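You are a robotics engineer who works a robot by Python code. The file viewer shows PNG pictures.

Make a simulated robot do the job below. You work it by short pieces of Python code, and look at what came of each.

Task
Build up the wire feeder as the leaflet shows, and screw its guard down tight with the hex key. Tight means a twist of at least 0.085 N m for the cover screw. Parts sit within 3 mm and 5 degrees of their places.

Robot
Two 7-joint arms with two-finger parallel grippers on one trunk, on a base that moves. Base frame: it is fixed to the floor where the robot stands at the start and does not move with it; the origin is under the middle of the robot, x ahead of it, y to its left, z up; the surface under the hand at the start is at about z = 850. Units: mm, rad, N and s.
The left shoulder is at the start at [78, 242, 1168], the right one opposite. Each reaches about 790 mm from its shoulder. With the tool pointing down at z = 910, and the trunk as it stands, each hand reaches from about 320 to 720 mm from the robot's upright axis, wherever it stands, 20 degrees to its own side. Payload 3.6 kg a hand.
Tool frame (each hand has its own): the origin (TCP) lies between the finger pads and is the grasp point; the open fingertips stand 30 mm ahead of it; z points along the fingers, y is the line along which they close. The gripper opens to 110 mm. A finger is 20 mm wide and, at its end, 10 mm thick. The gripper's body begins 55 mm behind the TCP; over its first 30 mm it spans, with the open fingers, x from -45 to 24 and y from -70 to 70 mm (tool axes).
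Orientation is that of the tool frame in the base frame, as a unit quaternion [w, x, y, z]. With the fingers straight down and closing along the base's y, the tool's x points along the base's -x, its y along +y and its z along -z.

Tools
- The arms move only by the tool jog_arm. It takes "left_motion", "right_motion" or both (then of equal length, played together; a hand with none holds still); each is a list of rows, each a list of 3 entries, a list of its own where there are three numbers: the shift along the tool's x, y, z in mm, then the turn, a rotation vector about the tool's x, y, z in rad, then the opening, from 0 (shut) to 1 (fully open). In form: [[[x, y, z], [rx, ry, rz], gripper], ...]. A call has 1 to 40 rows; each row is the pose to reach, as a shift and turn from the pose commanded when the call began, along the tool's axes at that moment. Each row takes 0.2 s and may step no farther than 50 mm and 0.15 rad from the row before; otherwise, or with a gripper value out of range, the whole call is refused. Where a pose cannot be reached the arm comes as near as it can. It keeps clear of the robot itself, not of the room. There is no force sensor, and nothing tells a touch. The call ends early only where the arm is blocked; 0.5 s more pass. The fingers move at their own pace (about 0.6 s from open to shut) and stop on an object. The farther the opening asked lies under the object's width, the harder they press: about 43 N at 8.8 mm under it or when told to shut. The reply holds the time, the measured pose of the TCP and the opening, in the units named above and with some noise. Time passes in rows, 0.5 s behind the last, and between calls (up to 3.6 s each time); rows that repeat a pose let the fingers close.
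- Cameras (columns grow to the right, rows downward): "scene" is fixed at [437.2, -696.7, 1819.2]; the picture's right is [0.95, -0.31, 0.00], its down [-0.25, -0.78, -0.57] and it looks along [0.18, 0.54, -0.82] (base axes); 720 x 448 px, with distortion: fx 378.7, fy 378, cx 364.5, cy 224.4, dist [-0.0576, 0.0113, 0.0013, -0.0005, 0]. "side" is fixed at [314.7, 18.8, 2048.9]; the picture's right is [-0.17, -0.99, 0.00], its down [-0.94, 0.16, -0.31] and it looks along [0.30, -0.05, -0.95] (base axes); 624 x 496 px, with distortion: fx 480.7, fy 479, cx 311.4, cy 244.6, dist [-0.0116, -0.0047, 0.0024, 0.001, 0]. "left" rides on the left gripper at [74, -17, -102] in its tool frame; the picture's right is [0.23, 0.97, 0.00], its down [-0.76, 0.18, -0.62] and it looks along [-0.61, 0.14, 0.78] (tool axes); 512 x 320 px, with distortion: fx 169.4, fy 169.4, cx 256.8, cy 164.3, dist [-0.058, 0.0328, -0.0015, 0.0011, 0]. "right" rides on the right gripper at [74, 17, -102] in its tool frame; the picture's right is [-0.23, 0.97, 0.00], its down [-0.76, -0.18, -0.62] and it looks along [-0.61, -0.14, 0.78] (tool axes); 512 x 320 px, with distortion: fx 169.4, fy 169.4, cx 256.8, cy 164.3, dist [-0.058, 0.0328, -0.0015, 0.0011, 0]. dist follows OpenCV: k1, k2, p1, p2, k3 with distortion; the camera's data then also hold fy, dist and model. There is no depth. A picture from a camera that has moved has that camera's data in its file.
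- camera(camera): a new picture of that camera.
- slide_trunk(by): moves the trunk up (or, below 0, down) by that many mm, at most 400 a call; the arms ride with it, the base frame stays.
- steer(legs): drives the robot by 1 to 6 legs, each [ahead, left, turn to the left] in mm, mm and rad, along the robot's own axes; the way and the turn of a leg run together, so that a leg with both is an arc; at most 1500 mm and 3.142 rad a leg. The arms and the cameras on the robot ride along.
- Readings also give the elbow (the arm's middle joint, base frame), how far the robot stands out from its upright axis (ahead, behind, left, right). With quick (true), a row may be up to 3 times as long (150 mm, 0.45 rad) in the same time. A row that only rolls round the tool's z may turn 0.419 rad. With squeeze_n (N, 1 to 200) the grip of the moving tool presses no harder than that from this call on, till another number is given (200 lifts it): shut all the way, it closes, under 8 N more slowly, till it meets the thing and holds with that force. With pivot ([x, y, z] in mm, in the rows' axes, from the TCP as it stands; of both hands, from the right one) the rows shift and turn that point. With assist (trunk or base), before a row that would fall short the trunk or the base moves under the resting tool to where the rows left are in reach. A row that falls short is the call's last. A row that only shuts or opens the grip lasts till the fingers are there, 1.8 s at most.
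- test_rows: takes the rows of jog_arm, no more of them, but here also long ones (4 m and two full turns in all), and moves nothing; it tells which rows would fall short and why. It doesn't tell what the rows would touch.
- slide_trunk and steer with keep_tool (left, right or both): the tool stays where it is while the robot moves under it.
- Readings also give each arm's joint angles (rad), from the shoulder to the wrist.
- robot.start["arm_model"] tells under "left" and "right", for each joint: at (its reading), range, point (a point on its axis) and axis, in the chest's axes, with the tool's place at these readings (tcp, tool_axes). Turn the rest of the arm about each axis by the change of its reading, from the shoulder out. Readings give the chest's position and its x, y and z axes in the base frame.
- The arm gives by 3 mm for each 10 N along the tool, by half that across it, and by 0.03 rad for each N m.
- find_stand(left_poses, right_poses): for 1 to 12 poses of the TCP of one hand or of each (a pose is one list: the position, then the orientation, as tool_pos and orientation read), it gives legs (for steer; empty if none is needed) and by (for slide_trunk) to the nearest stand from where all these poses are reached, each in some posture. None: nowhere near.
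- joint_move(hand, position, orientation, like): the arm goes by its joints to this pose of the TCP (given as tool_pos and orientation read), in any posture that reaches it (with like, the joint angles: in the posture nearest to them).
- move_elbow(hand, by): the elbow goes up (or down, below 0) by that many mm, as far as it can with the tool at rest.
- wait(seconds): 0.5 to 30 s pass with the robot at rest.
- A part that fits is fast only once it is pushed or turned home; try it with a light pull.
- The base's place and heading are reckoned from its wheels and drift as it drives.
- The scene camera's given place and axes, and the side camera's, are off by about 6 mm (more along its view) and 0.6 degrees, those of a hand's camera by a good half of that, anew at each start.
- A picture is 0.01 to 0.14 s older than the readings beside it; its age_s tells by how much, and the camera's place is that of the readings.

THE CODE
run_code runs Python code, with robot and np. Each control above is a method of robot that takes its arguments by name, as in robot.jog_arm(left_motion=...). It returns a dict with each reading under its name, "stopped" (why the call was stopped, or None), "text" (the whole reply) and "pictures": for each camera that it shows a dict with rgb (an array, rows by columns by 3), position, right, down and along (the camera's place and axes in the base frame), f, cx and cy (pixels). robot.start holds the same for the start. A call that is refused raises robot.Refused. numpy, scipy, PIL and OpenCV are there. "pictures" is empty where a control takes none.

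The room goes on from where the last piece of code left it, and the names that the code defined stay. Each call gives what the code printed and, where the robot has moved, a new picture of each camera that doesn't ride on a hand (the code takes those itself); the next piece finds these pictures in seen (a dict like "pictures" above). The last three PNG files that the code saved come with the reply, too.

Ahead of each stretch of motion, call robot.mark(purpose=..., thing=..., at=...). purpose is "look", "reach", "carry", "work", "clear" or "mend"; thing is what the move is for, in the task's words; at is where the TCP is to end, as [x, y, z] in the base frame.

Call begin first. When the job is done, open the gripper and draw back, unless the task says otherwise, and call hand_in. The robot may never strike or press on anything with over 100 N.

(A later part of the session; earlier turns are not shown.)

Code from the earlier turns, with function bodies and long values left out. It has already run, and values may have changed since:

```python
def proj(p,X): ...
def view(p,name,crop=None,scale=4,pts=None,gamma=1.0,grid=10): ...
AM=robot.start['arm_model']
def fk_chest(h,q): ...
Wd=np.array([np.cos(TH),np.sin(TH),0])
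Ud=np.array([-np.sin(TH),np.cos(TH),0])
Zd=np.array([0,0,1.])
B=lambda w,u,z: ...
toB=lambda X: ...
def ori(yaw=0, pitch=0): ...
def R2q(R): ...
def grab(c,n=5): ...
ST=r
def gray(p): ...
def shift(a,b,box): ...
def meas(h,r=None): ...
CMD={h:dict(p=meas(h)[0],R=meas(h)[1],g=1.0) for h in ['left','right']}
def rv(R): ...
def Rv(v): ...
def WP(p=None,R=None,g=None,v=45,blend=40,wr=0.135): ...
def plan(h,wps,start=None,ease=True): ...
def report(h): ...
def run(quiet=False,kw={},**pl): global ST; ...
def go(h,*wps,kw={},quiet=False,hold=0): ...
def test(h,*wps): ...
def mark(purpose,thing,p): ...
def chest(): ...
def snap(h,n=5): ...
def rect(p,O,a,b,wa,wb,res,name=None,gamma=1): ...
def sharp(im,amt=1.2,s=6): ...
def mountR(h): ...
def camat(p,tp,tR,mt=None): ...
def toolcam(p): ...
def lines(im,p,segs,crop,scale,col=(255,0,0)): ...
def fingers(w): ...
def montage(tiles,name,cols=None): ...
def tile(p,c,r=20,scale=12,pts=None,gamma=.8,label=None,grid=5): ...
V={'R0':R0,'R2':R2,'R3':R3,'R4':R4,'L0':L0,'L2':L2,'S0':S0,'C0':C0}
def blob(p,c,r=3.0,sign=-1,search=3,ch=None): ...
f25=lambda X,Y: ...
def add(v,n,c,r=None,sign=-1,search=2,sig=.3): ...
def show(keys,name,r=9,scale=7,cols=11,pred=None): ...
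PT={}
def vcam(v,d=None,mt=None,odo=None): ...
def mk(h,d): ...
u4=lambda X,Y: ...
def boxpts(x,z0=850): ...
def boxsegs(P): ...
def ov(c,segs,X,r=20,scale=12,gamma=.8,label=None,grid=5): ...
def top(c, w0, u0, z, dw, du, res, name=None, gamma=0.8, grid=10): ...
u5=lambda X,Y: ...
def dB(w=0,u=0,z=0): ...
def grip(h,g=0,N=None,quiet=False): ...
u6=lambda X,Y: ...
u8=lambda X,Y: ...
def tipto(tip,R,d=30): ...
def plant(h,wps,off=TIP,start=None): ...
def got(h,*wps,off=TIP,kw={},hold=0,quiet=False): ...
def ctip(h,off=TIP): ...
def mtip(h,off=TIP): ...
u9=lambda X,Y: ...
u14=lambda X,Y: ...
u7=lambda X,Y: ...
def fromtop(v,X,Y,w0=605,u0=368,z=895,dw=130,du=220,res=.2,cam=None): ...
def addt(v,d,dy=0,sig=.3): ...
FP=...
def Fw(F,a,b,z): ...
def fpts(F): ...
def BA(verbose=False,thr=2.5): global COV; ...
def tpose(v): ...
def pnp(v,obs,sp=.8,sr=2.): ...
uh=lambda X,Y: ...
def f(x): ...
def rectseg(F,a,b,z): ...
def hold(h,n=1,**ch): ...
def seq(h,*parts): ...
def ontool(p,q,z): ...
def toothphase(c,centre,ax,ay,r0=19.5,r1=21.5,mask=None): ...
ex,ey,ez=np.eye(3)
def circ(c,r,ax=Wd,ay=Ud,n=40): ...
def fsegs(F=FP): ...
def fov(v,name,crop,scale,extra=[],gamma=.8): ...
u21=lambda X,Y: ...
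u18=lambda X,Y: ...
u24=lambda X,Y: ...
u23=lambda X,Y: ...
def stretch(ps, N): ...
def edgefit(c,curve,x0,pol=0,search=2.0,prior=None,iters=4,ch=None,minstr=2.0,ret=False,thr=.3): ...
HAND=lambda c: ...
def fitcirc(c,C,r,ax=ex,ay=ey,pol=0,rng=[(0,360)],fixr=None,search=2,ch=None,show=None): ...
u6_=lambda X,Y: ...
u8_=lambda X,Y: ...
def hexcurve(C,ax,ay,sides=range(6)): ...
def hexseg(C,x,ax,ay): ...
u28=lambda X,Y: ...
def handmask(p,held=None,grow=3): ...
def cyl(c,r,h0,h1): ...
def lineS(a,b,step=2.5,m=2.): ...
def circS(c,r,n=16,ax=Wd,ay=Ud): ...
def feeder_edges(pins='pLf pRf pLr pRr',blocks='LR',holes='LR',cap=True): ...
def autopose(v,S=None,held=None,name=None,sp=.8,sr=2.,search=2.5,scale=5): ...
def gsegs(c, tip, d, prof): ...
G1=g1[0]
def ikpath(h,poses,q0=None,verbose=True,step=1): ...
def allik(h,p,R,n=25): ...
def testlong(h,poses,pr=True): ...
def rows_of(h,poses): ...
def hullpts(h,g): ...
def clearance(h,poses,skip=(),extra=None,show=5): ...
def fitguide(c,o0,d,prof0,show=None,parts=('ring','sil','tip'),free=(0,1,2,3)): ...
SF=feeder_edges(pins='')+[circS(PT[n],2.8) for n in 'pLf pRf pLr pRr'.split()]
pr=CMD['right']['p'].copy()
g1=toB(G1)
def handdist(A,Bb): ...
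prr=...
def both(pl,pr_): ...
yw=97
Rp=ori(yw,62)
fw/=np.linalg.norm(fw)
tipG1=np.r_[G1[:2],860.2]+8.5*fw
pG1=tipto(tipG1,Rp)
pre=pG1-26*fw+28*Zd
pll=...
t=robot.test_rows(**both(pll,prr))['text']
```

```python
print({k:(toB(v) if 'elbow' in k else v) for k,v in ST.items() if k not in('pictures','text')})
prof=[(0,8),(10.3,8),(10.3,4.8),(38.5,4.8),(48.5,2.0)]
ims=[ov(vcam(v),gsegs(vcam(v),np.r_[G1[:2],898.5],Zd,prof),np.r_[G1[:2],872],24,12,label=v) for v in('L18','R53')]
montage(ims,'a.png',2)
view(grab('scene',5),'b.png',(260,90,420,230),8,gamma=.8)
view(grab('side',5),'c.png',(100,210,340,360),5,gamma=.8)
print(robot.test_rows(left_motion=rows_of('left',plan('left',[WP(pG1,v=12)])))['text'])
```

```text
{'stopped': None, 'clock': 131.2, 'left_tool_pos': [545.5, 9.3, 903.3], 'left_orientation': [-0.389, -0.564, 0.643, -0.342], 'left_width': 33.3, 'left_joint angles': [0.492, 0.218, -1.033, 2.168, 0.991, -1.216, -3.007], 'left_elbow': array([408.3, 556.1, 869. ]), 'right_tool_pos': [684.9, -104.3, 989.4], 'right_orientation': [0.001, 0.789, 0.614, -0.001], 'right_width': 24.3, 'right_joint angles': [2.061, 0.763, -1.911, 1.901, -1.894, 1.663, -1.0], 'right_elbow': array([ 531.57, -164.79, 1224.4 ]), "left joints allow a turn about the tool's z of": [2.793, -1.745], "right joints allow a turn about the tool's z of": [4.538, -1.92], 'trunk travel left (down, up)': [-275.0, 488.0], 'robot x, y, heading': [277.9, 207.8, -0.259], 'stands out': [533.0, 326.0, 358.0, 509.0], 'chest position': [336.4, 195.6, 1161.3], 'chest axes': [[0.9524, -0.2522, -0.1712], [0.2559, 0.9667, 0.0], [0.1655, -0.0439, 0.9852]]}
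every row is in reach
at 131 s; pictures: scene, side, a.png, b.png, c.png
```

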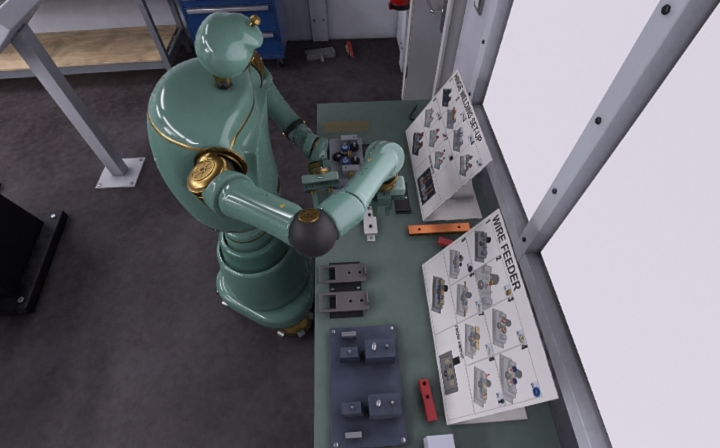

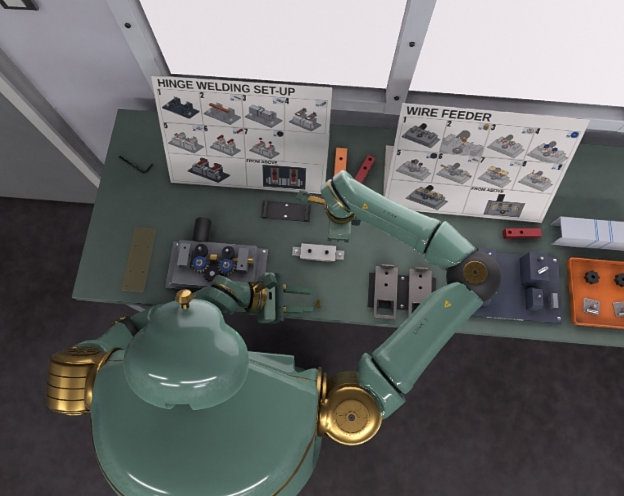

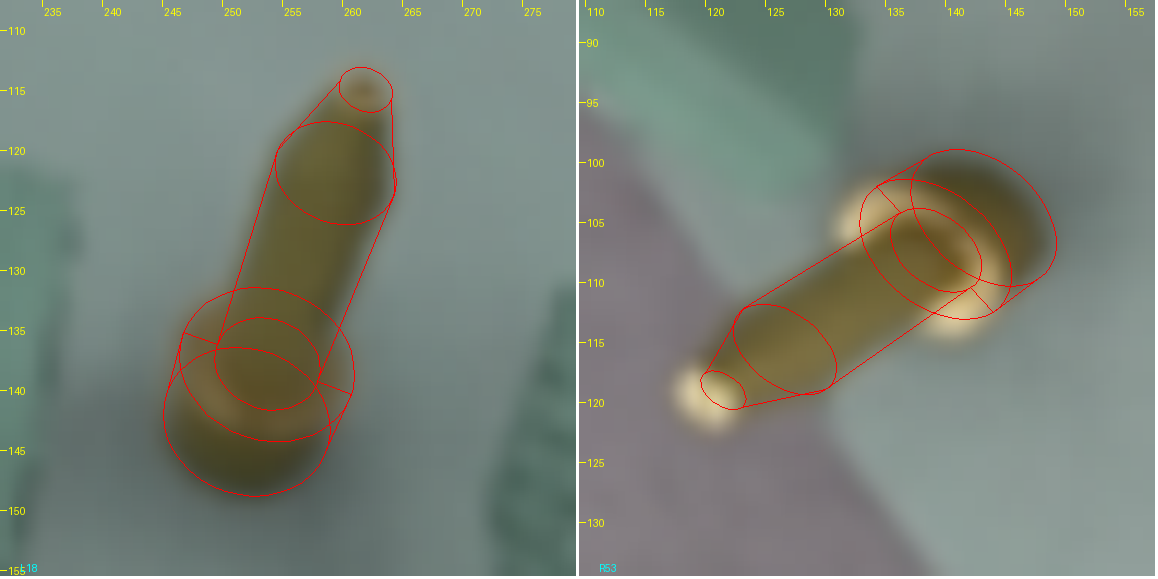

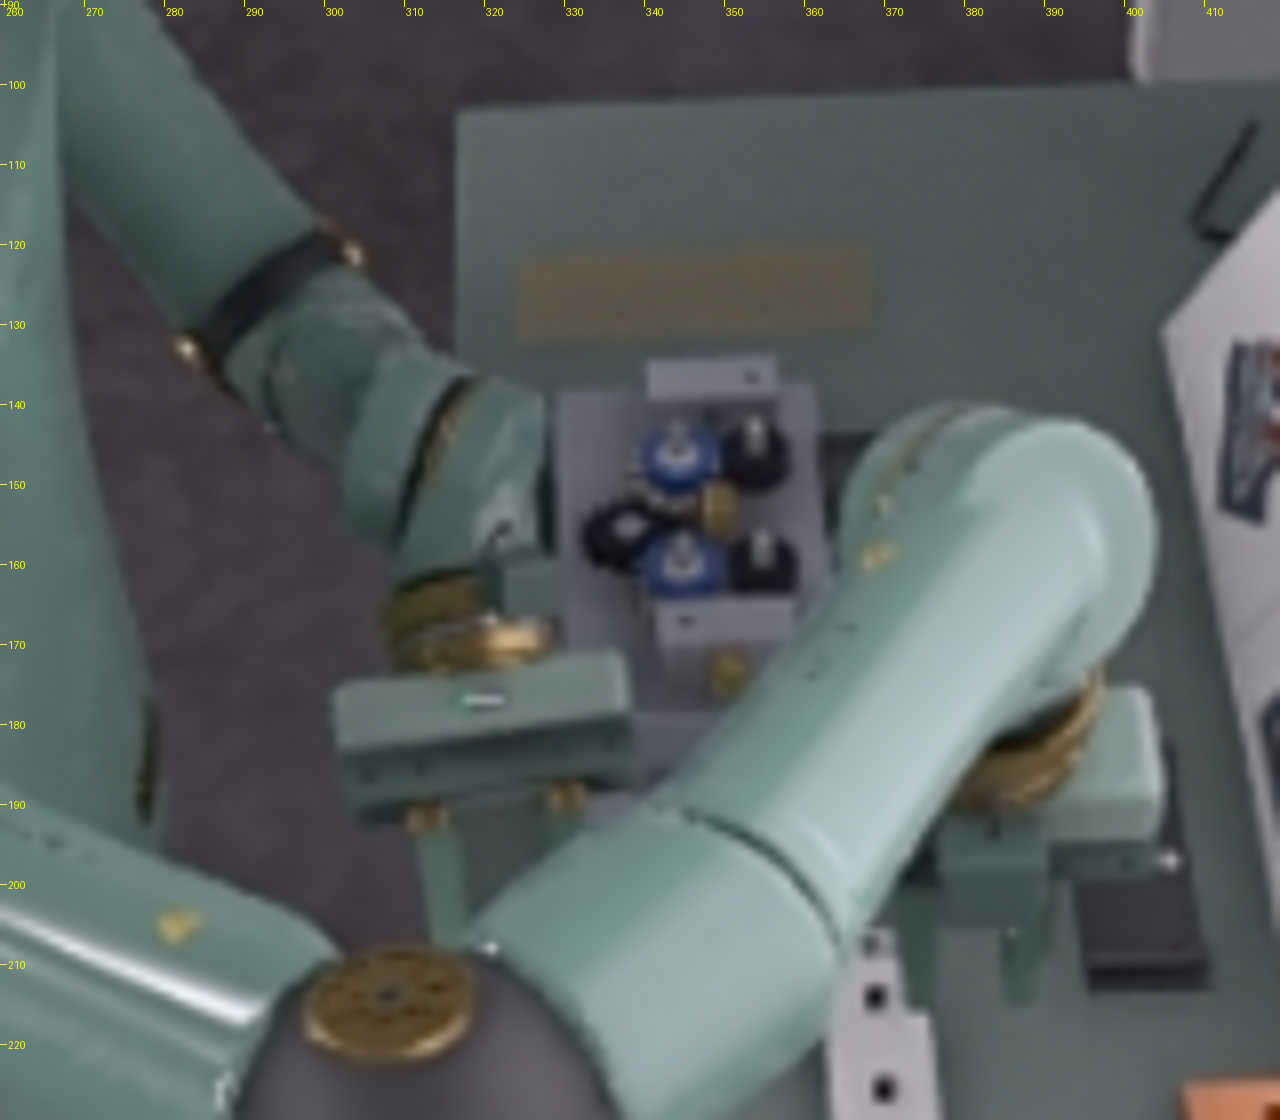

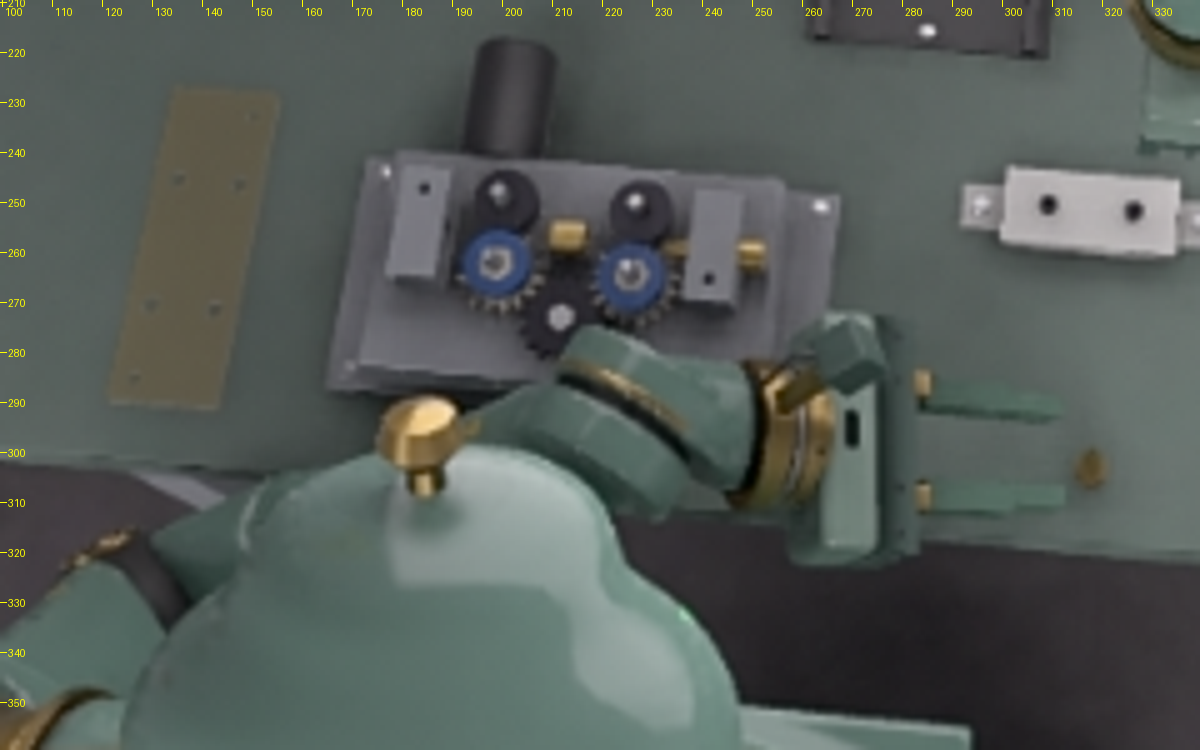

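```python
def armpts(h,q):
    Cp,Cr=chest(); a,b,pts,axs=fk_chest(h,q); return toB(Cp+pts@Cr.T)
def forearm_clear(h,q):
    P=armpts(h,q); out=[]
    for a,b in((P[1],P[3]),(P[3],P[5])):
        X=a+np.linspace(0,1,40)[:,None]*(b-a); e=np.hypot(np.maximum(497-X[:,0],0),np.maximum(X[:,2]-850,0)); 
        lo=np.array([540,243,850]);hi=np.array([660,494,890]); f=np.linalg.norm(np.maximum(np.maximum(lo-X,X-hi),0),axis=1)
        out+=[e.min(),f.min()]
    return np.round(P[3]),np.round(P[5]),np.round(out)
q=np.array(ST['left_joint angles']); print(armpts('left',q)); print(forearm_clear('left',q))
ps=plan('left',[WP(pG1,v=12)])
for q in ikpath('left',ps): print(q,forearm_clear('left',q))
print(AM['left']['range'])
```

```text
[[ 296.78  447.06 1158.19]
 [ 297.18  515.16 1158.19]
 [ 326.07  535.16 1071.47]
 [ 409.21  557.53  868.62]
 [ 450.59  473.67  892.93]
 [ 503.98  313.73  992.57]
 [ 510.    265.47  967.02]]
(array([409., 558., 869.]), array([504., 314., 993.]), array([ 90., 145.,  81.,  91.]))
left worst 0.00 end q [ 0.57  0.2  -1.16  2.03  0.9  -1.05 -3.  ] margin 0.00
[ 0.51  0.22 -1.06  2.15  0.97 -1.19 -3.  ] (array([412., 557., 870.]), array([504., 309., 988.]), array([ 87., 142.,  79.,  89.]))
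[ 0.52  0.21 -1.09  2.11  0.95 -1.15 -3.  ] (array([417., 556., 872.]), array([505., 302., 981.]), array([ 83., 137.,  76.,  84.]))
[ 0.54  0.21 -1.12  2.08  0.93 -1.11 -3.  ] (array([422., 554., 873.]), array([506., 296., 974.]), array([ 79., 133.,  73.,  80.]))
[ 0.56  0.2  -1.15  2.05  0.91 -1.07 -3.  ] (array([426., 552., 875.]), array([506., 289., 967.]), array([ 75., 128.,  70.,  76.]))
[ 0.57  0.2  -1.16  2.03  0.9  -1.05 -3.  ] (array([428., 550., 876.]), array([507., 286., 964.]), array([ 74., 126.,  69.,  74.]))
[[-1.15192, 2.96706], [-0.40143, 2.56563], [-2.56563, 2.56563], [0.03491, 2.51327], [-2.86234, 2.86234], [-2.86234, 2.86234], [-3.00197, 3.00197]]
at 131 s; pictures: none, as the robot has not moved
```

```python
pG=pG1+dB(-1.2,0,-0.2)
mark('reach','wire guide',pG)
go('left',WP(pG,v=12))
print(toB(ST['left_elbow']))
V['L19']=snap('left',6); V['R54']=snap('right',6)
def fsegs_tool(p,w):
    tp,tR=p
    return [[tp+tR@np.array([x,s_*w/2,z]) for x,z in((10,-20),(10,30),(-10,30),(-10,-20))] for s_ in(1,-1)]
ims=[ov(vcam(v),gsegs(vcam(v),np.r_[G1[:2],898.5],Zd,prof)+fsegs_tool(meas('left'),ST['left_width']),np.r_[G1[:2],872],36,8,label=v) for v in('L19','R54')]
montage(ims,'a.png',2)
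tp,tR=meas('left'); print(tR.T@(np.r_[G1[:2],850]-tp), toB(tp+tR@np.array([-10,0,30])))
```

```text
t 132.7 rows 5 chest [ 276.66  273.46 1161.1 ]
left at [526.31 119.24 876.4 ] err [ 0.25 -0.56  2.32] mrad [-5. -2.  3.] w 33.3 q [ 0.56  0.2  -1.16  2.04  0.89 -1.05 -3.  ]
[427.07 553.42 877.  ]
[-15.21  -0.93  27.82] [529.07  97.5  853.59]
at 133 s; pictures: scene, side, a.png
```

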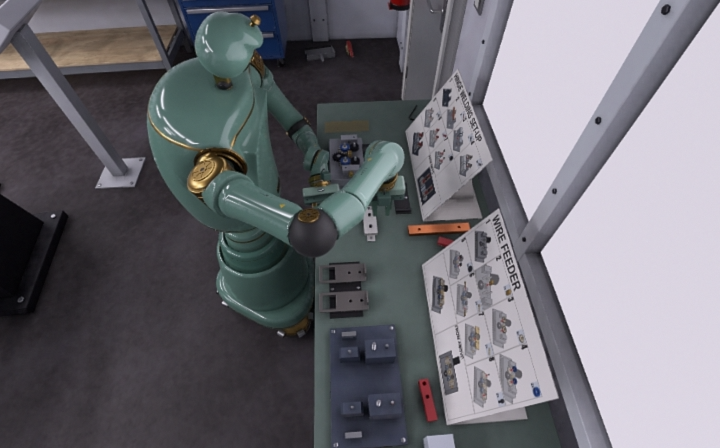

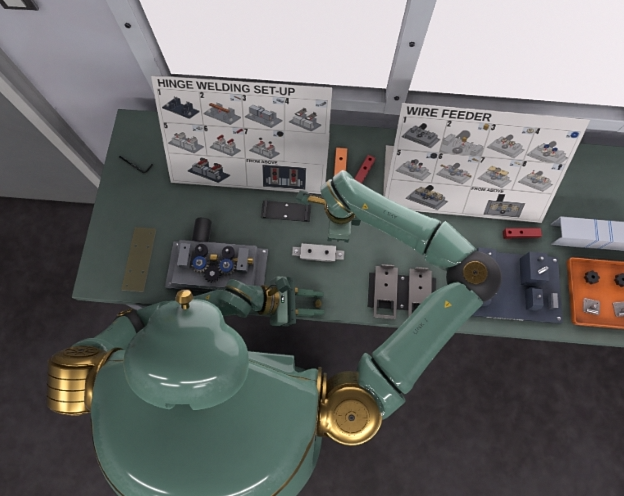

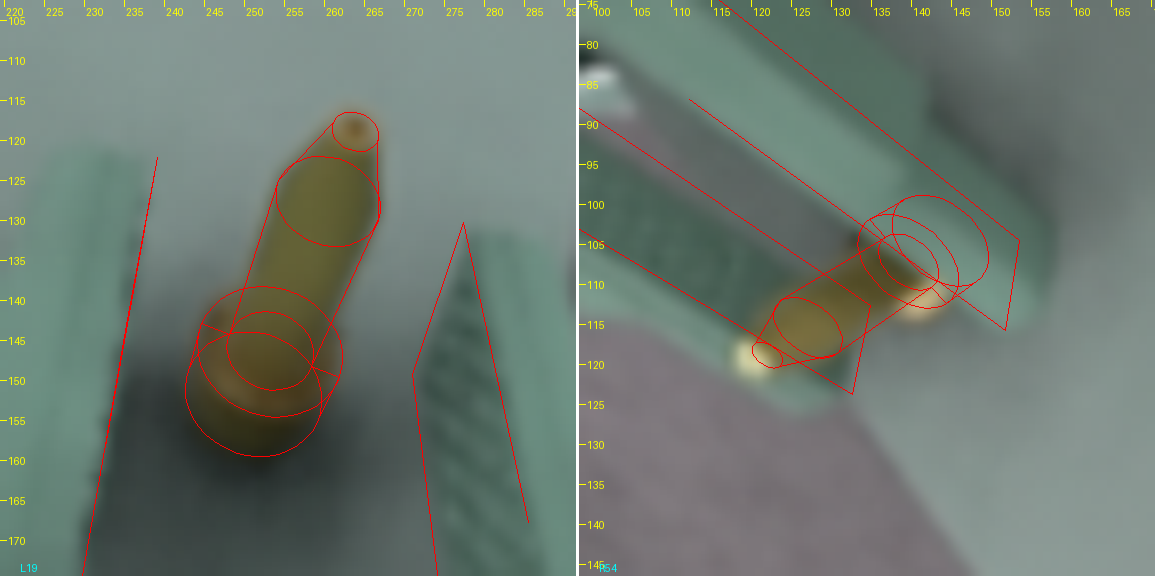

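```python
pG=CMD['left']['p']+dB(0.7,-0.3,-2.2)
mark('reach','wire guide',pG)
run(left=seq('left',[WP(pG,v=3)],('g',0.3,1),('g',0,4)))
V['L20']=snap('left',6)
tp,tR=meas('left'); GOL=tR.T@(np.r_[G1[:2],850]-tp); GDL=tR.T@Zd; print(GOL,GDL, toB(tp+tR@np.array([-10,0,30])))
ims=[ov(vcam(v),gsegs(vcam(v),np.r_[G1[:2],898.5],Zd,prof)+fsegs_tool(meas('left'),ST['left_width']),np.r_[G1[:2],872],36,8,label=v) for v in('L20',)]
montage(ims,'a.png',1)
holeL=Fw(FP,0,FP['bo'],903.6); print(toB(holeL))
Ri=ori(90.1,-28)
GTL=GOL*np.array([1,0,1])+48.5*np.array([0.883,0,-0.469])
pins_=holeL+dB(0,7,0)-Ri@GTL; print(toB(pins_))
ps=plan('left',[WP(CMD['left']['p']+dB(0,5,40),v=25,blend=20),WP(B(530,215,975),ori(95,45)),WP(B(562,350,1010),ori(98,12)),WP(B(605,478,985),ori(93,-18)),WP(pins_+dB(0,8,14),Ri,v=30,blend=10),WP(pins_,v=10)])
clearance('left',ps); print(len(ps))
for i,q in enumerate(ikpath('left',ps)):
    if i%3==0: print(q,forearm_clear('left',q),toB(ps[i]['p']+ps[i]['R']@GOL))
print(robot.test_rows(left_motion=rows_of('left',ps))['text'])
```

```text
t 134.4 rows 6 chest [ 276.56  273.43 1161.6 ]
left at [528.05 119.27 872.7 ] err [ 1.3  -0.22  0.82] mrad [-5. -2.  3.] w 14.3 q [ 0.58  0.21 -1.18  2.03  0.88 -1.02 -2.99]
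[-12.02   0.81  25.93] [ 0.89 -0.   -0.47] [530.81  97.54 849.89]
[612.33 453.79 903.6 ]
[612.29 486.5  920.88]
clear: [('table', 'finger', 10.6, 0), ('blkR', 'body', 13.7, 0), ('body', 'body', 14.6, 0), ('pins', 'body', 17.2, 16), ('table', 'body', 19.6, 0)]
17
left worst 0.00 end q [ 1.68  0.65 -1.75  2.12  2.33 -2.44 -2.27] margin 0.05
[ 0.6   0.21 -1.17  2.05  0.9  -1.06 -2.95] (array([436., 553., 880.]), array([506., 287., 973.]), array([ 68., 119.,  67.,  77.])) [528.06 103.73 860.77]
[ 0.91  0.32 -1.13  2.32  1.3  -1.53 -2.54] (array([512., 588., 942.]), array([ 515.,  335., 1083.]), array([ 92., 112.,  92.,  96.])) [529.71 180.24 932.61]
[ 1.34  0.51 -1.17  2.38  1.88 -1.8  -2.27] (array([ 565.,  642., 1058.]), array([ 537.,  374., 1162.]), array([208., 224., 208., 210.])) [546.22 285.23 965.02]
[ 1.63  0.65 -1.33  2.3   2.29 -2.05 -2.25] (array([ 563.,  679., 1137.]), array([ 568.,  396., 1193.]), array([287., 293., 287., 278.])) [569.26 386.06 977.42]
[ 1.78  0.73 -1.58  2.21  2.46 -2.34 -2.31] (array([ 550.,  700., 1168.]), array([ 604.,  416., 1167.]), array([315., 317., 317., 277.])) [599.69 485.92 962.99]
[ 1.7   0.65 -1.75  2.13  2.34 -2.45 -2.27] (array([ 563.,  681., 1141.]), array([ 612.,  400., 1093.]), array([291., 296., 243., 203.])) [611.44 511.62 907.71]
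every row is in reach
at 134 s; pictures: scene, side, a.png
```

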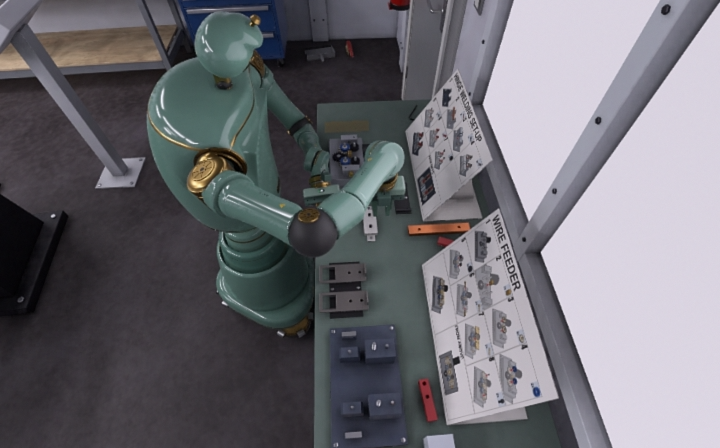

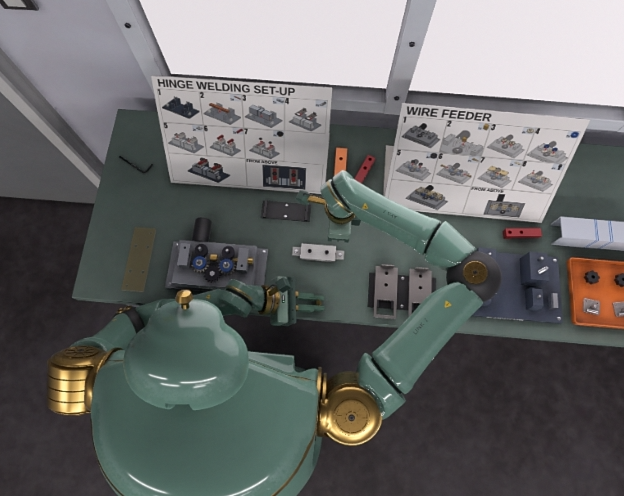

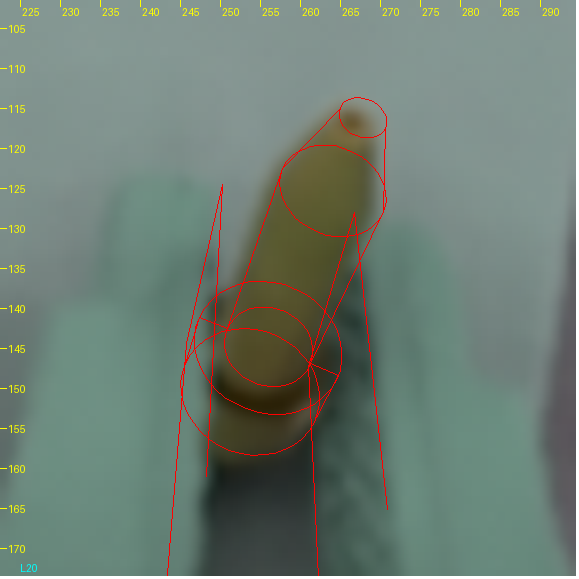

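```python
pins_=holeL+dB(0,9,0)-Ri@GTL
ps=plan('left',[WP(CMD['left']['p']+dB(0,5,40),v=25,blend=20),WP(B(530,215,975),ori(95,45)),WP(B(562,350,1010),ori(98,12)),WP(B(605,480,985),ori(93,-18)),WP(pins_+dB(0,7,14),Ri,v=30,blend=10),WP(pins_,v=10)])
mark('carry','wire guide',pins_)
run(left=ps)
print(toB(ST['left_elbow']))
V['L21']=snap('left',6)
heldGL=np.concatenate([circ(GOL*np.array([1,0,1])+s_*np.array([0.883,0,-0.469]),r,ey,np.array([.469,0,.883]),12) for s_,r in((0,9),(11,9),(48.5,5))])
tp,tR=autopose('L21',SF,held=heldGL,name='a.png')
view(V['L21'],'b.png',(190,70,330,200),8,gamma=.8,grid=10)
```

```text
t 138.3 rows 17 chest [ 276.49  273.72 1161.7 ]
left at [612.27 490.68 922.2 ] err [-0.02  2.18  1.32] mrad [-1.  0. -3.] w 14.2 q [ 1.73  0.66 -1.79  2.13  2.3  -2.38 -2.32]
[ 564.85  681.28 1147.9 ]
L21 corr [ 0.45 -1.5   0.49] [1.55 1.61 1.64] n 101 rms 0.39
at 138 s; pictures: scene, side, a.png, b.png
```

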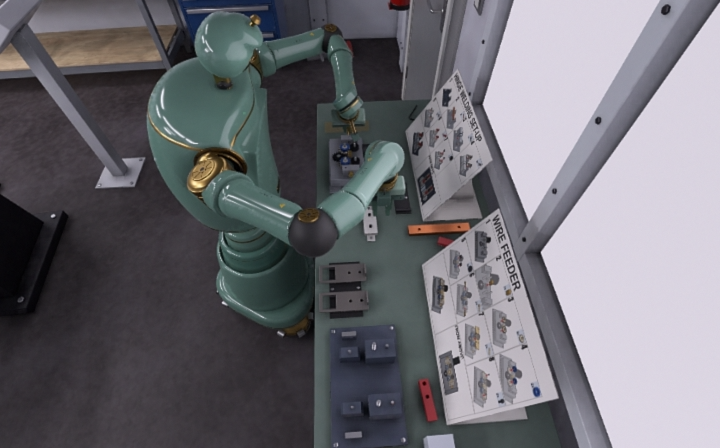

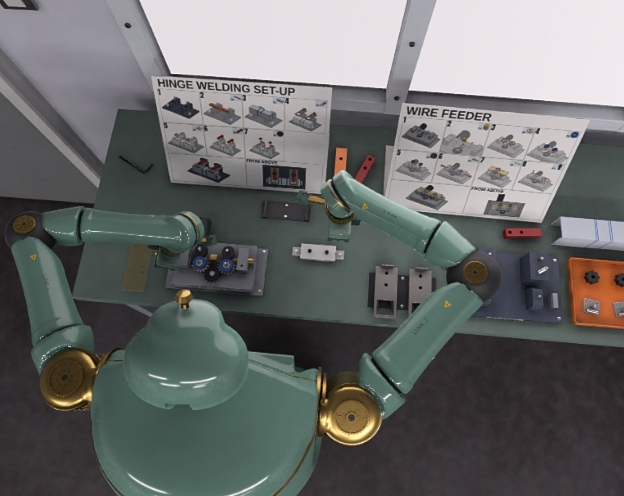

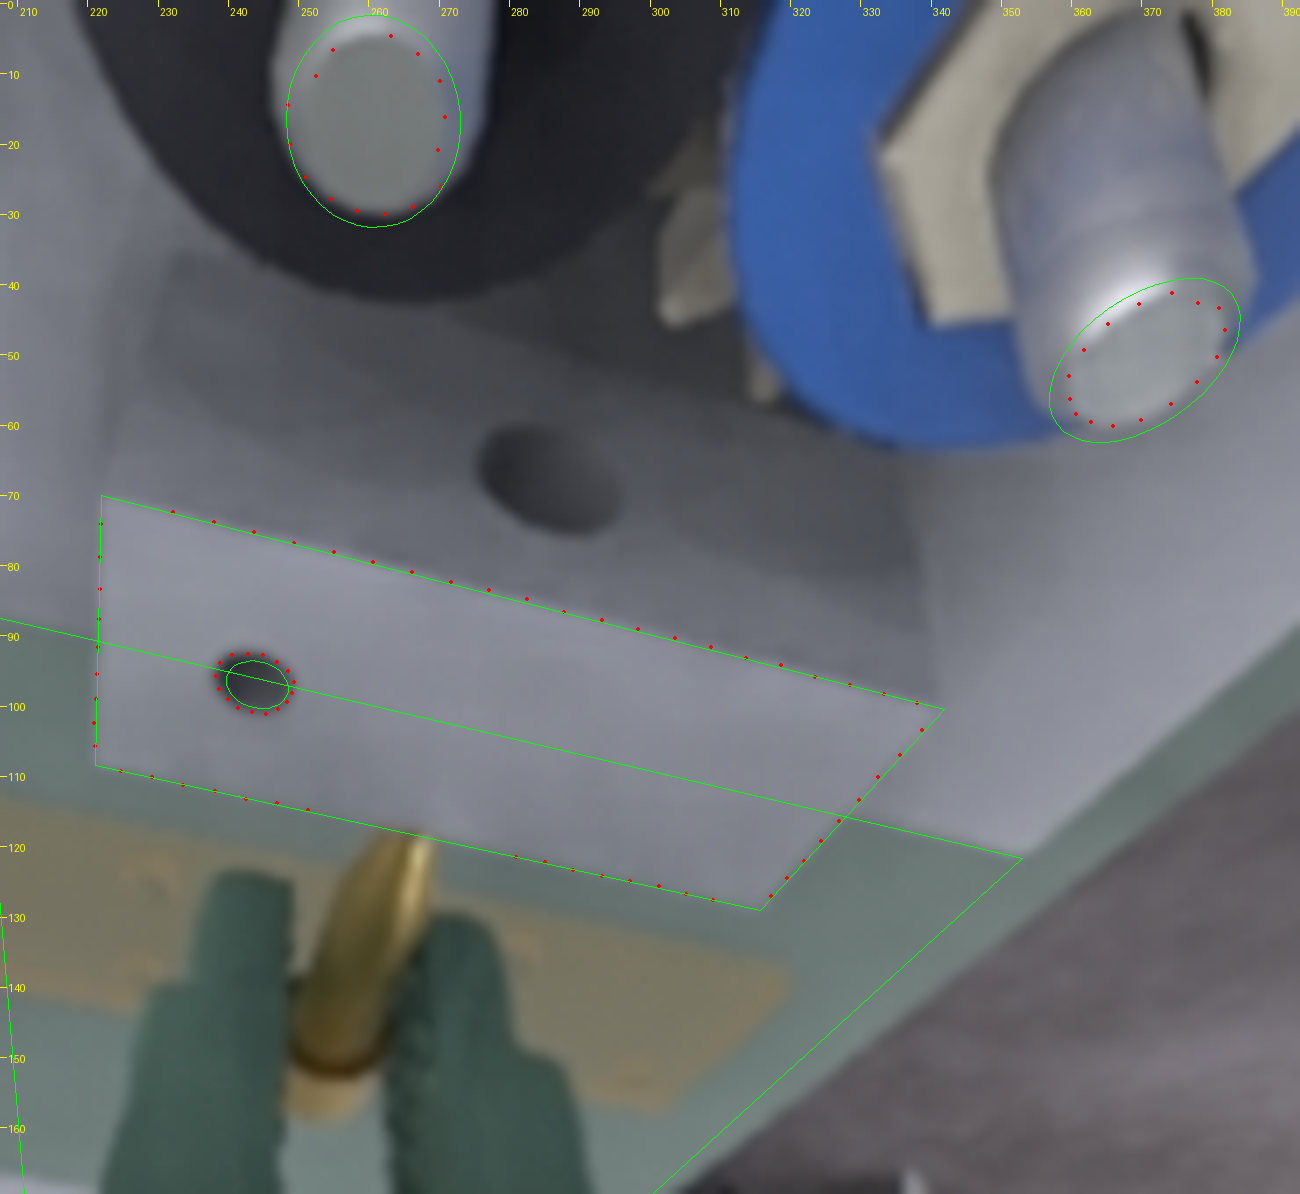

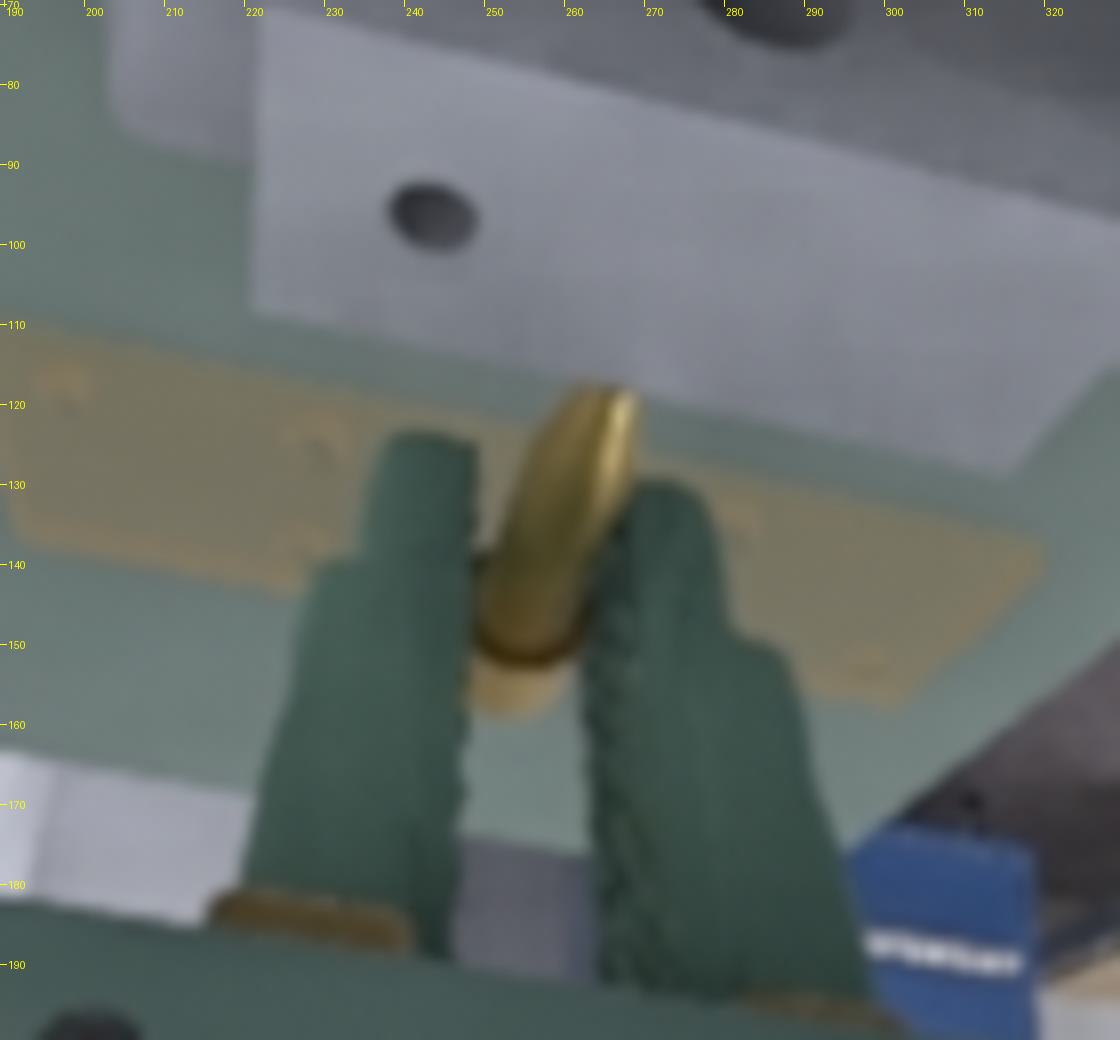

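```python
sh=[]
GDn=np.array([0.885,0,-0.465])
for v,parts in(('L20',('ring','sil','tip')),('L21',('ring','sil'))):
    tc=toolcam(V[v])
    o,dd,x,rms=fitguide(tc,np.array([-13,0,26.3]),GDn,(11.0,48.5),sh,parts=parts,free=(0,1,4))
    print(v,o,dd,x,rms,o+48.5*dd)
sh.append(ov(toolcam(V['L21']),gsegs(toolcam(V['L21']),o+48.5*dd,dd,prof),o+25*dd,32,8))
Cn,r,rms=fitcirc(vcam('L21'),Fw(FP,0,FP['bi'],903.6),5.1,Wd,Zd,-0,show=sh); print(toB(Cn),r,rms,toB(Fw(FP,0,FP['bi'],903.6)))
montage(sh,'a.png',2)
tp,tR=tpose('L21'); print(toB(tp+tR@(o+48.5*dd)),toB(tR@dd),toB(holeL),toB(tp),toB(CMD['left']['p']))
```

```text
L20 [-13.35  -0.51  25.63] [ 0.88  0.01 -0.47] [ 0.33  0.85 11.   48.5  -0.47  0.  ] 0.7030833955983575 [29.53 -0.07  2.99]
L21 [-13.    -0.17  26.29] [ 0.89 -0.   -0.46] [ 0.17  0.05 11.   48.5   0.16 -0.  ] 0.2707118832037361 [29.95 -0.32  3.77]
[612.46 429.6  903.07] 5.23068121467568 0.07263945831490937 [612.38 429.6  903.6 ]
[613.02 464.52 905.29] [ 0.   -1.   -0.01] [612.33 453.79 903.6 ] [612.72 489.18 922.69] [612.29 488.5  920.88]
at 138 s; pictures: a.png
```

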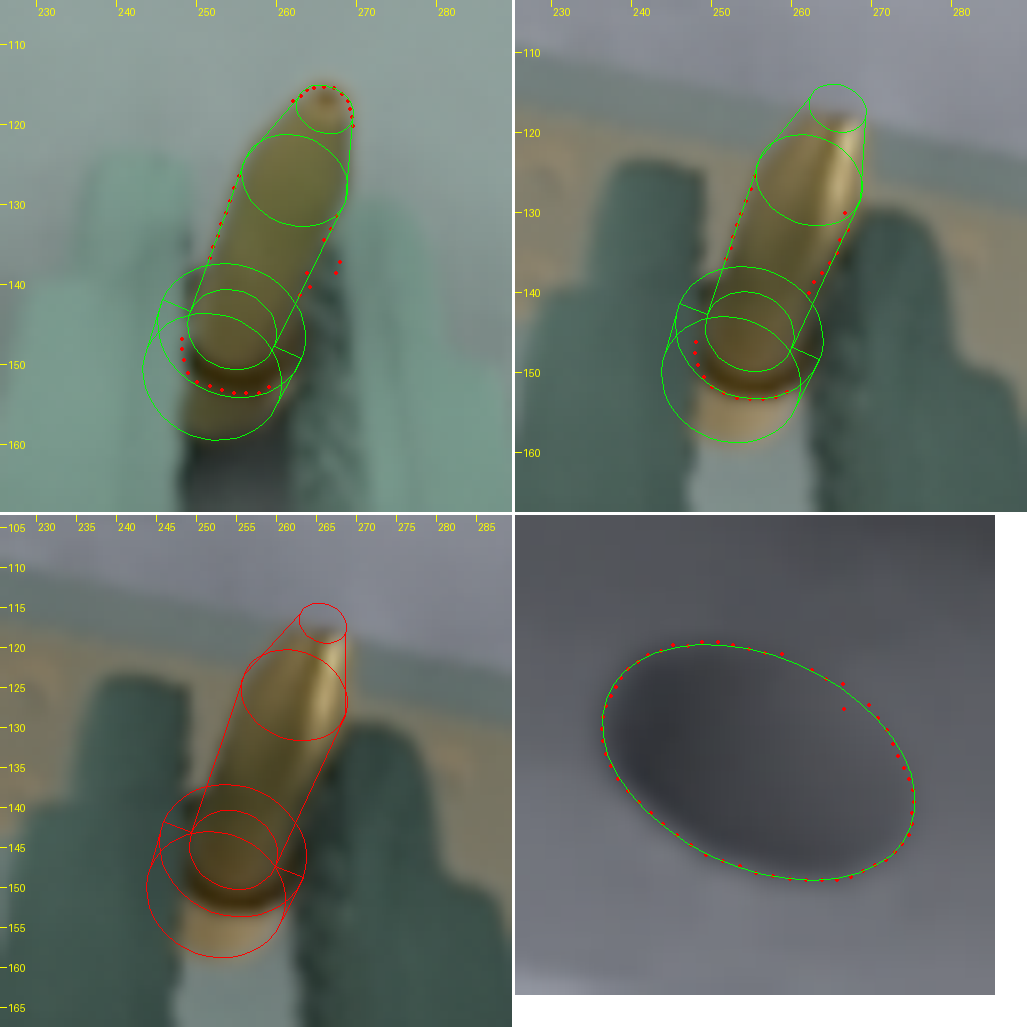

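```python
p0=CMD['left']['p'].copy()
p1=p0+dB(-0.4,-6.5,-1.9); p2=p0+dB(-0.4,-21.3,-1.8)
ps=plan('left',[WP(p1,v=4,blend=1),WP(p2,v=4)])
clearance('left',ps)
mark('carry','wire guide',p2)
run(left=ps)
V['L22']=snap('left',6)
tp,tR=autopose('L22',SF,held=heldGL)
GTL=np.array([29.6,-0.2,3.2]); PVL=np.array([-7,0,22.7])
print(toB(tp),toB(tp+tR@GTL),toB(tp+tR@PVL),toB(ctip('left',PVL)))
montage([view(V[v],None,(220,70,320,170),6,gamma=.8,grid=10) for v in('L21','L22')],'b.png',2)
```

```text
clear: [('blkL', 'finger', 3.6, 6), ('body', 'finger', 4.4, 6), ('pins', 'body', 15.3, 2), ('rolls', 'body', 29.3, 2), ('base', 'finger', 30.8, 2)]
t 140.0 rows 7 chest [ 276.92  273.63 1161.7 ]
left at [611.43 467.94 921.7 ] err [-0.45  0.75  2.62] mrad [-2. -1. -2.] w 14.4 q [ 1.73  0.58 -1.8   2.1   2.31 -2.37 -2.28]
L22 corr [ 0.81 -1.48 -1.19] [3.91 2.15 0.04] n 65 rms 0.44
[612.24 466.46 920.51] [612.42 441.87 903.73] [612.23 483.34 903.79] [611.86 484.04 902.32]
at 140 s; pictures: scene, side, b.png
```

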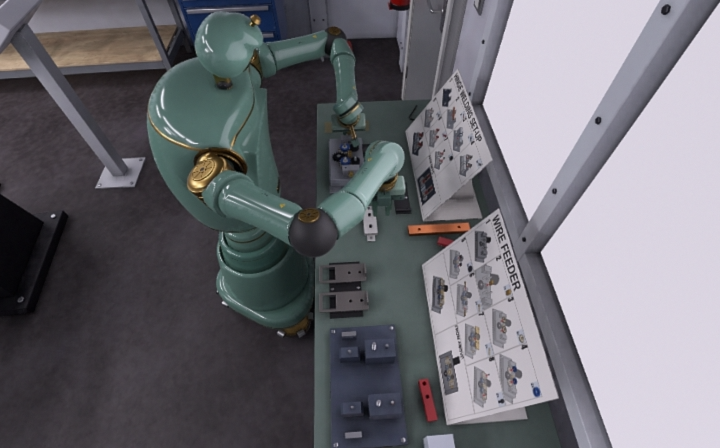

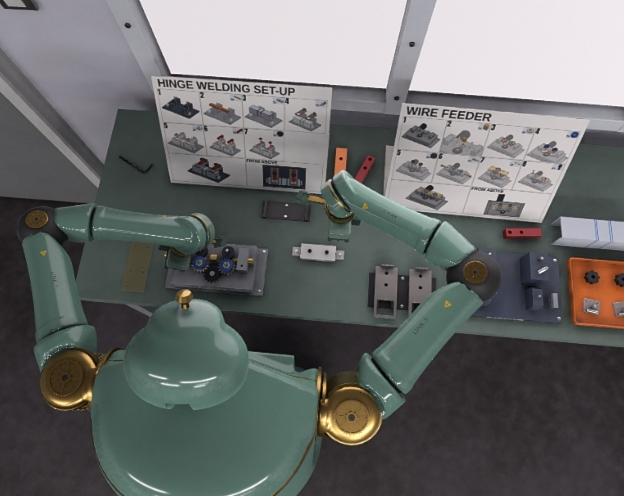

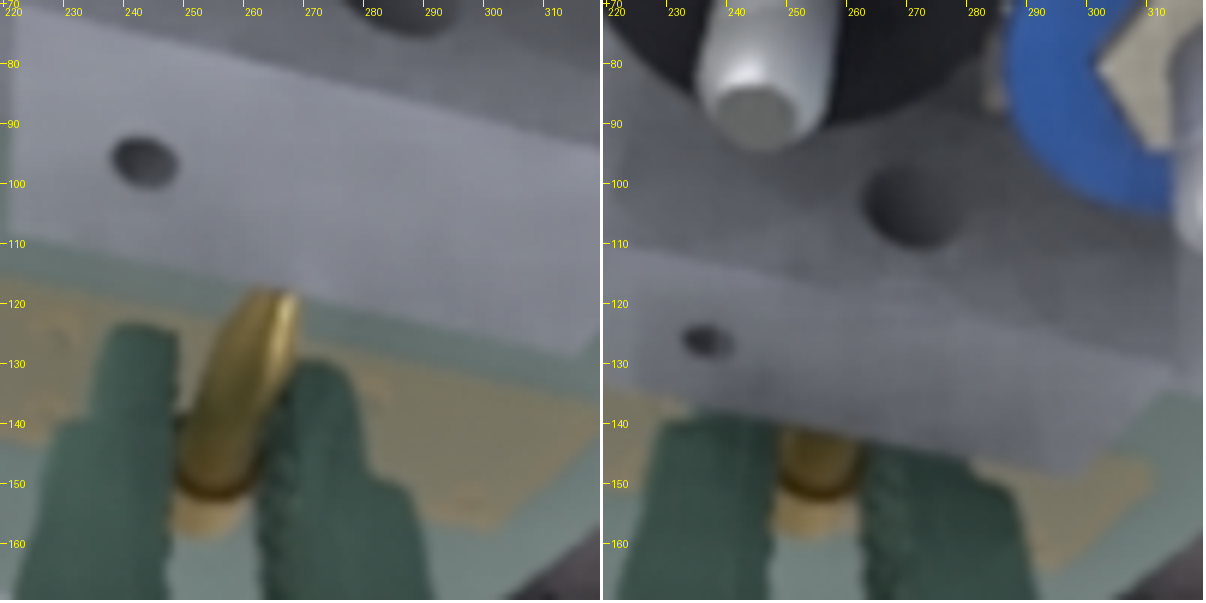

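```python
P0=ctip('left',PVL)
wps=[WP(P0+dB(0.1,-0.6,0.3),ori(90.1,-18),v=4,blend=1,wr=.09),WP(P0+dB(0.1,-10.6,0.4),ori(90.1,0),v=4,wr=.09)]
ps=plant('left',wps,PVL)
clearance('left',ps)
mark('carry','wire guide',ps[-1]['p'])
run(left=ps)
V['L23']=snap('left',6)
tp,tR=autopose('L23',SF,held=heldGL)
print(toB(tp),toB(tp+tR@PVL),toB(CMD['left']['p']))
c=vcam('L23'); uh=toB(tp+tR@PVL)[1]+7
ims=[ov(c,gsegs(c,B(612.35,uh-48.5+k,903.3),-Ud,prof),B(612.4,460,903.7),36,6,label=str(round(uh+k,1))) for k in(-1.5,0,1.5)]
montage(ims,'a.png',3)
```

```text
clear: [('body', 'finger', 0.4, 2), ('blkL', 'finger', 2.4, 6), ('pins', 'body', 21.4, 0), ('rolls', 'finger', 30.4, 6), ('base', 'finger', 31.4, 0)]
t 141.7 rows 7 chest [ 277.24  273.19 1162.3 ]
left at [611.62 466.03 926.  ] err [-0.35 -0.41  0.58] mrad [3. 0. 0.] w 14.6 q [ 1.41  0.88 -1.34  2.22  2.08 -2.06 -2.71]
L23 corr [ 0.7  -0.2  -0.24] [ 9.42 13.95  0.23] n 94 rms 0.25
[612.32 465.83 925.76] [611.98 473.11 903.15] [611.97 466.44 925.42]
at 142 s; pictures: scene, side, a.png
```

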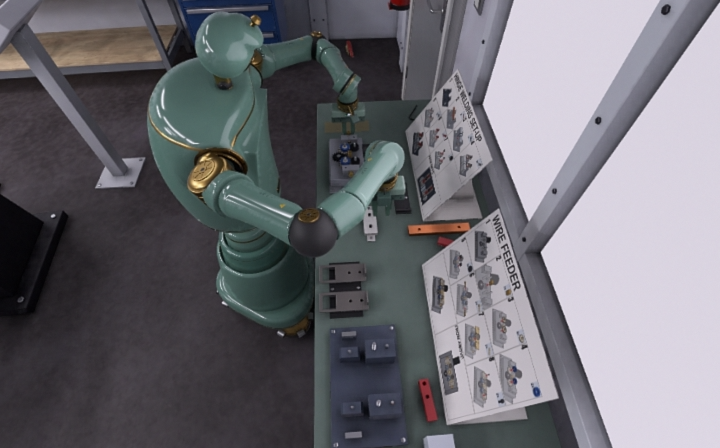

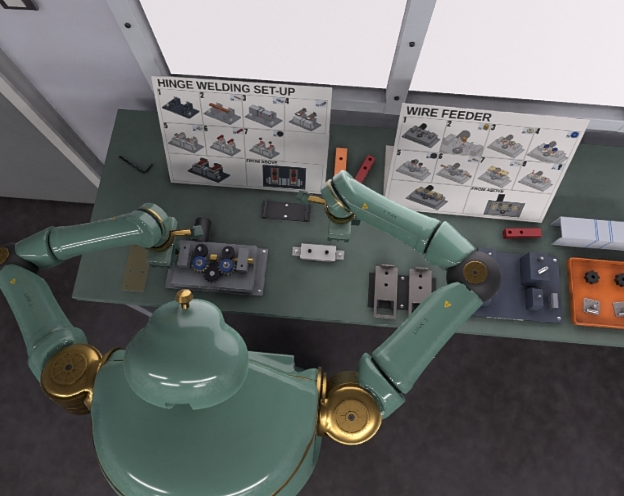

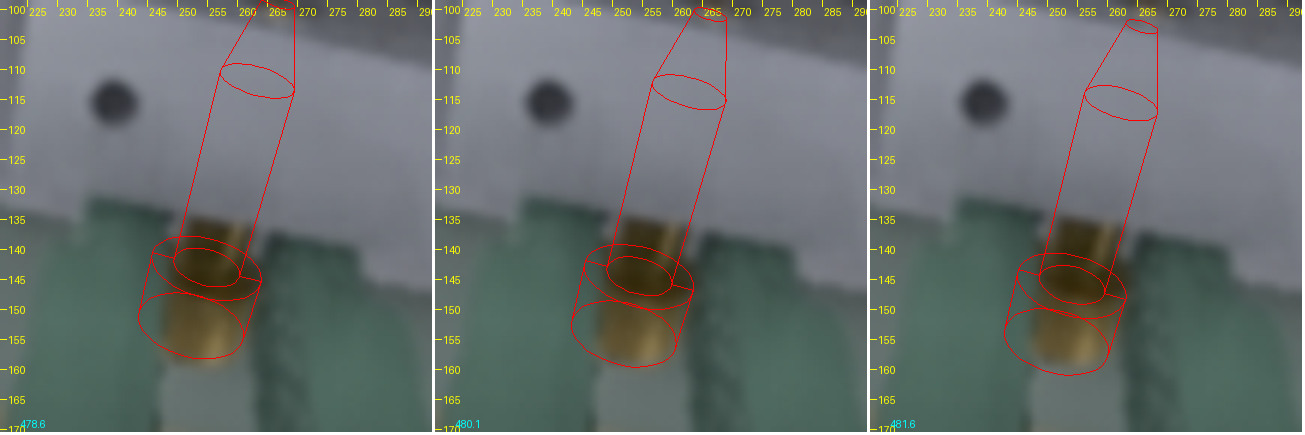

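```python
p0=CMD['left']['p'].copy()
pb=p0+dB(0,15.4,-1.0); pe=pb+dB(0,-18.8,0.5)
mark('reach','wire guide',pb)
run(left=seq('left',('g',0.21,2),[WP(pb,v=9)],('g',0,3)))
mark('work','wire guide',pe)
go('left',WP(pe,v=4))
V['L24']=snap('left',6)
tp,tR=autopose('L24',SF,held=heldGL,name='b.png')
print(toB(tp),toB(CMD['left']['p']))
c=vcam('L24'); uh=453.79+10.3
ims=[ov(c,gsegs(c,B(612.35,uh-48.5+k,903.3),-Ud,prof),B(612.4,440,903.7),40,6,label=str(round(uh+k,1))) for k in(0,1.5)]
montage(ims,'a.png',2)
```

```text
t 144.8 rows 8 chest [ 277.24  273.19 1162.3 ]
left at [611.73 482.38 926.3 ] err [-0.24  0.54  1.88] mrad [1. 2. 2.] w 14.6 q [ 1.4   0.93 -1.32  2.23  2.08 -2.05 -2.75]
t 146.3 rows 6 chest [ 277.5   274.19 1160.2 ]
left at [611.81 466.49 928.7 ] err [-0.16  3.46  3.78] mrad [13. -3.  0.] w 14.6 q [ 1.43  0.87 -1.35  2.22  2.09 -2.08 -2.69]
L24 corr [-0.06  0.63 -1.03] [11.81 12.57  2.53] n 95 rms 0.23
[611.75 467.12 927.67] [611.97 463.04 924.92]
at 146 s; pictures: scene, side, b.png, a.png
```

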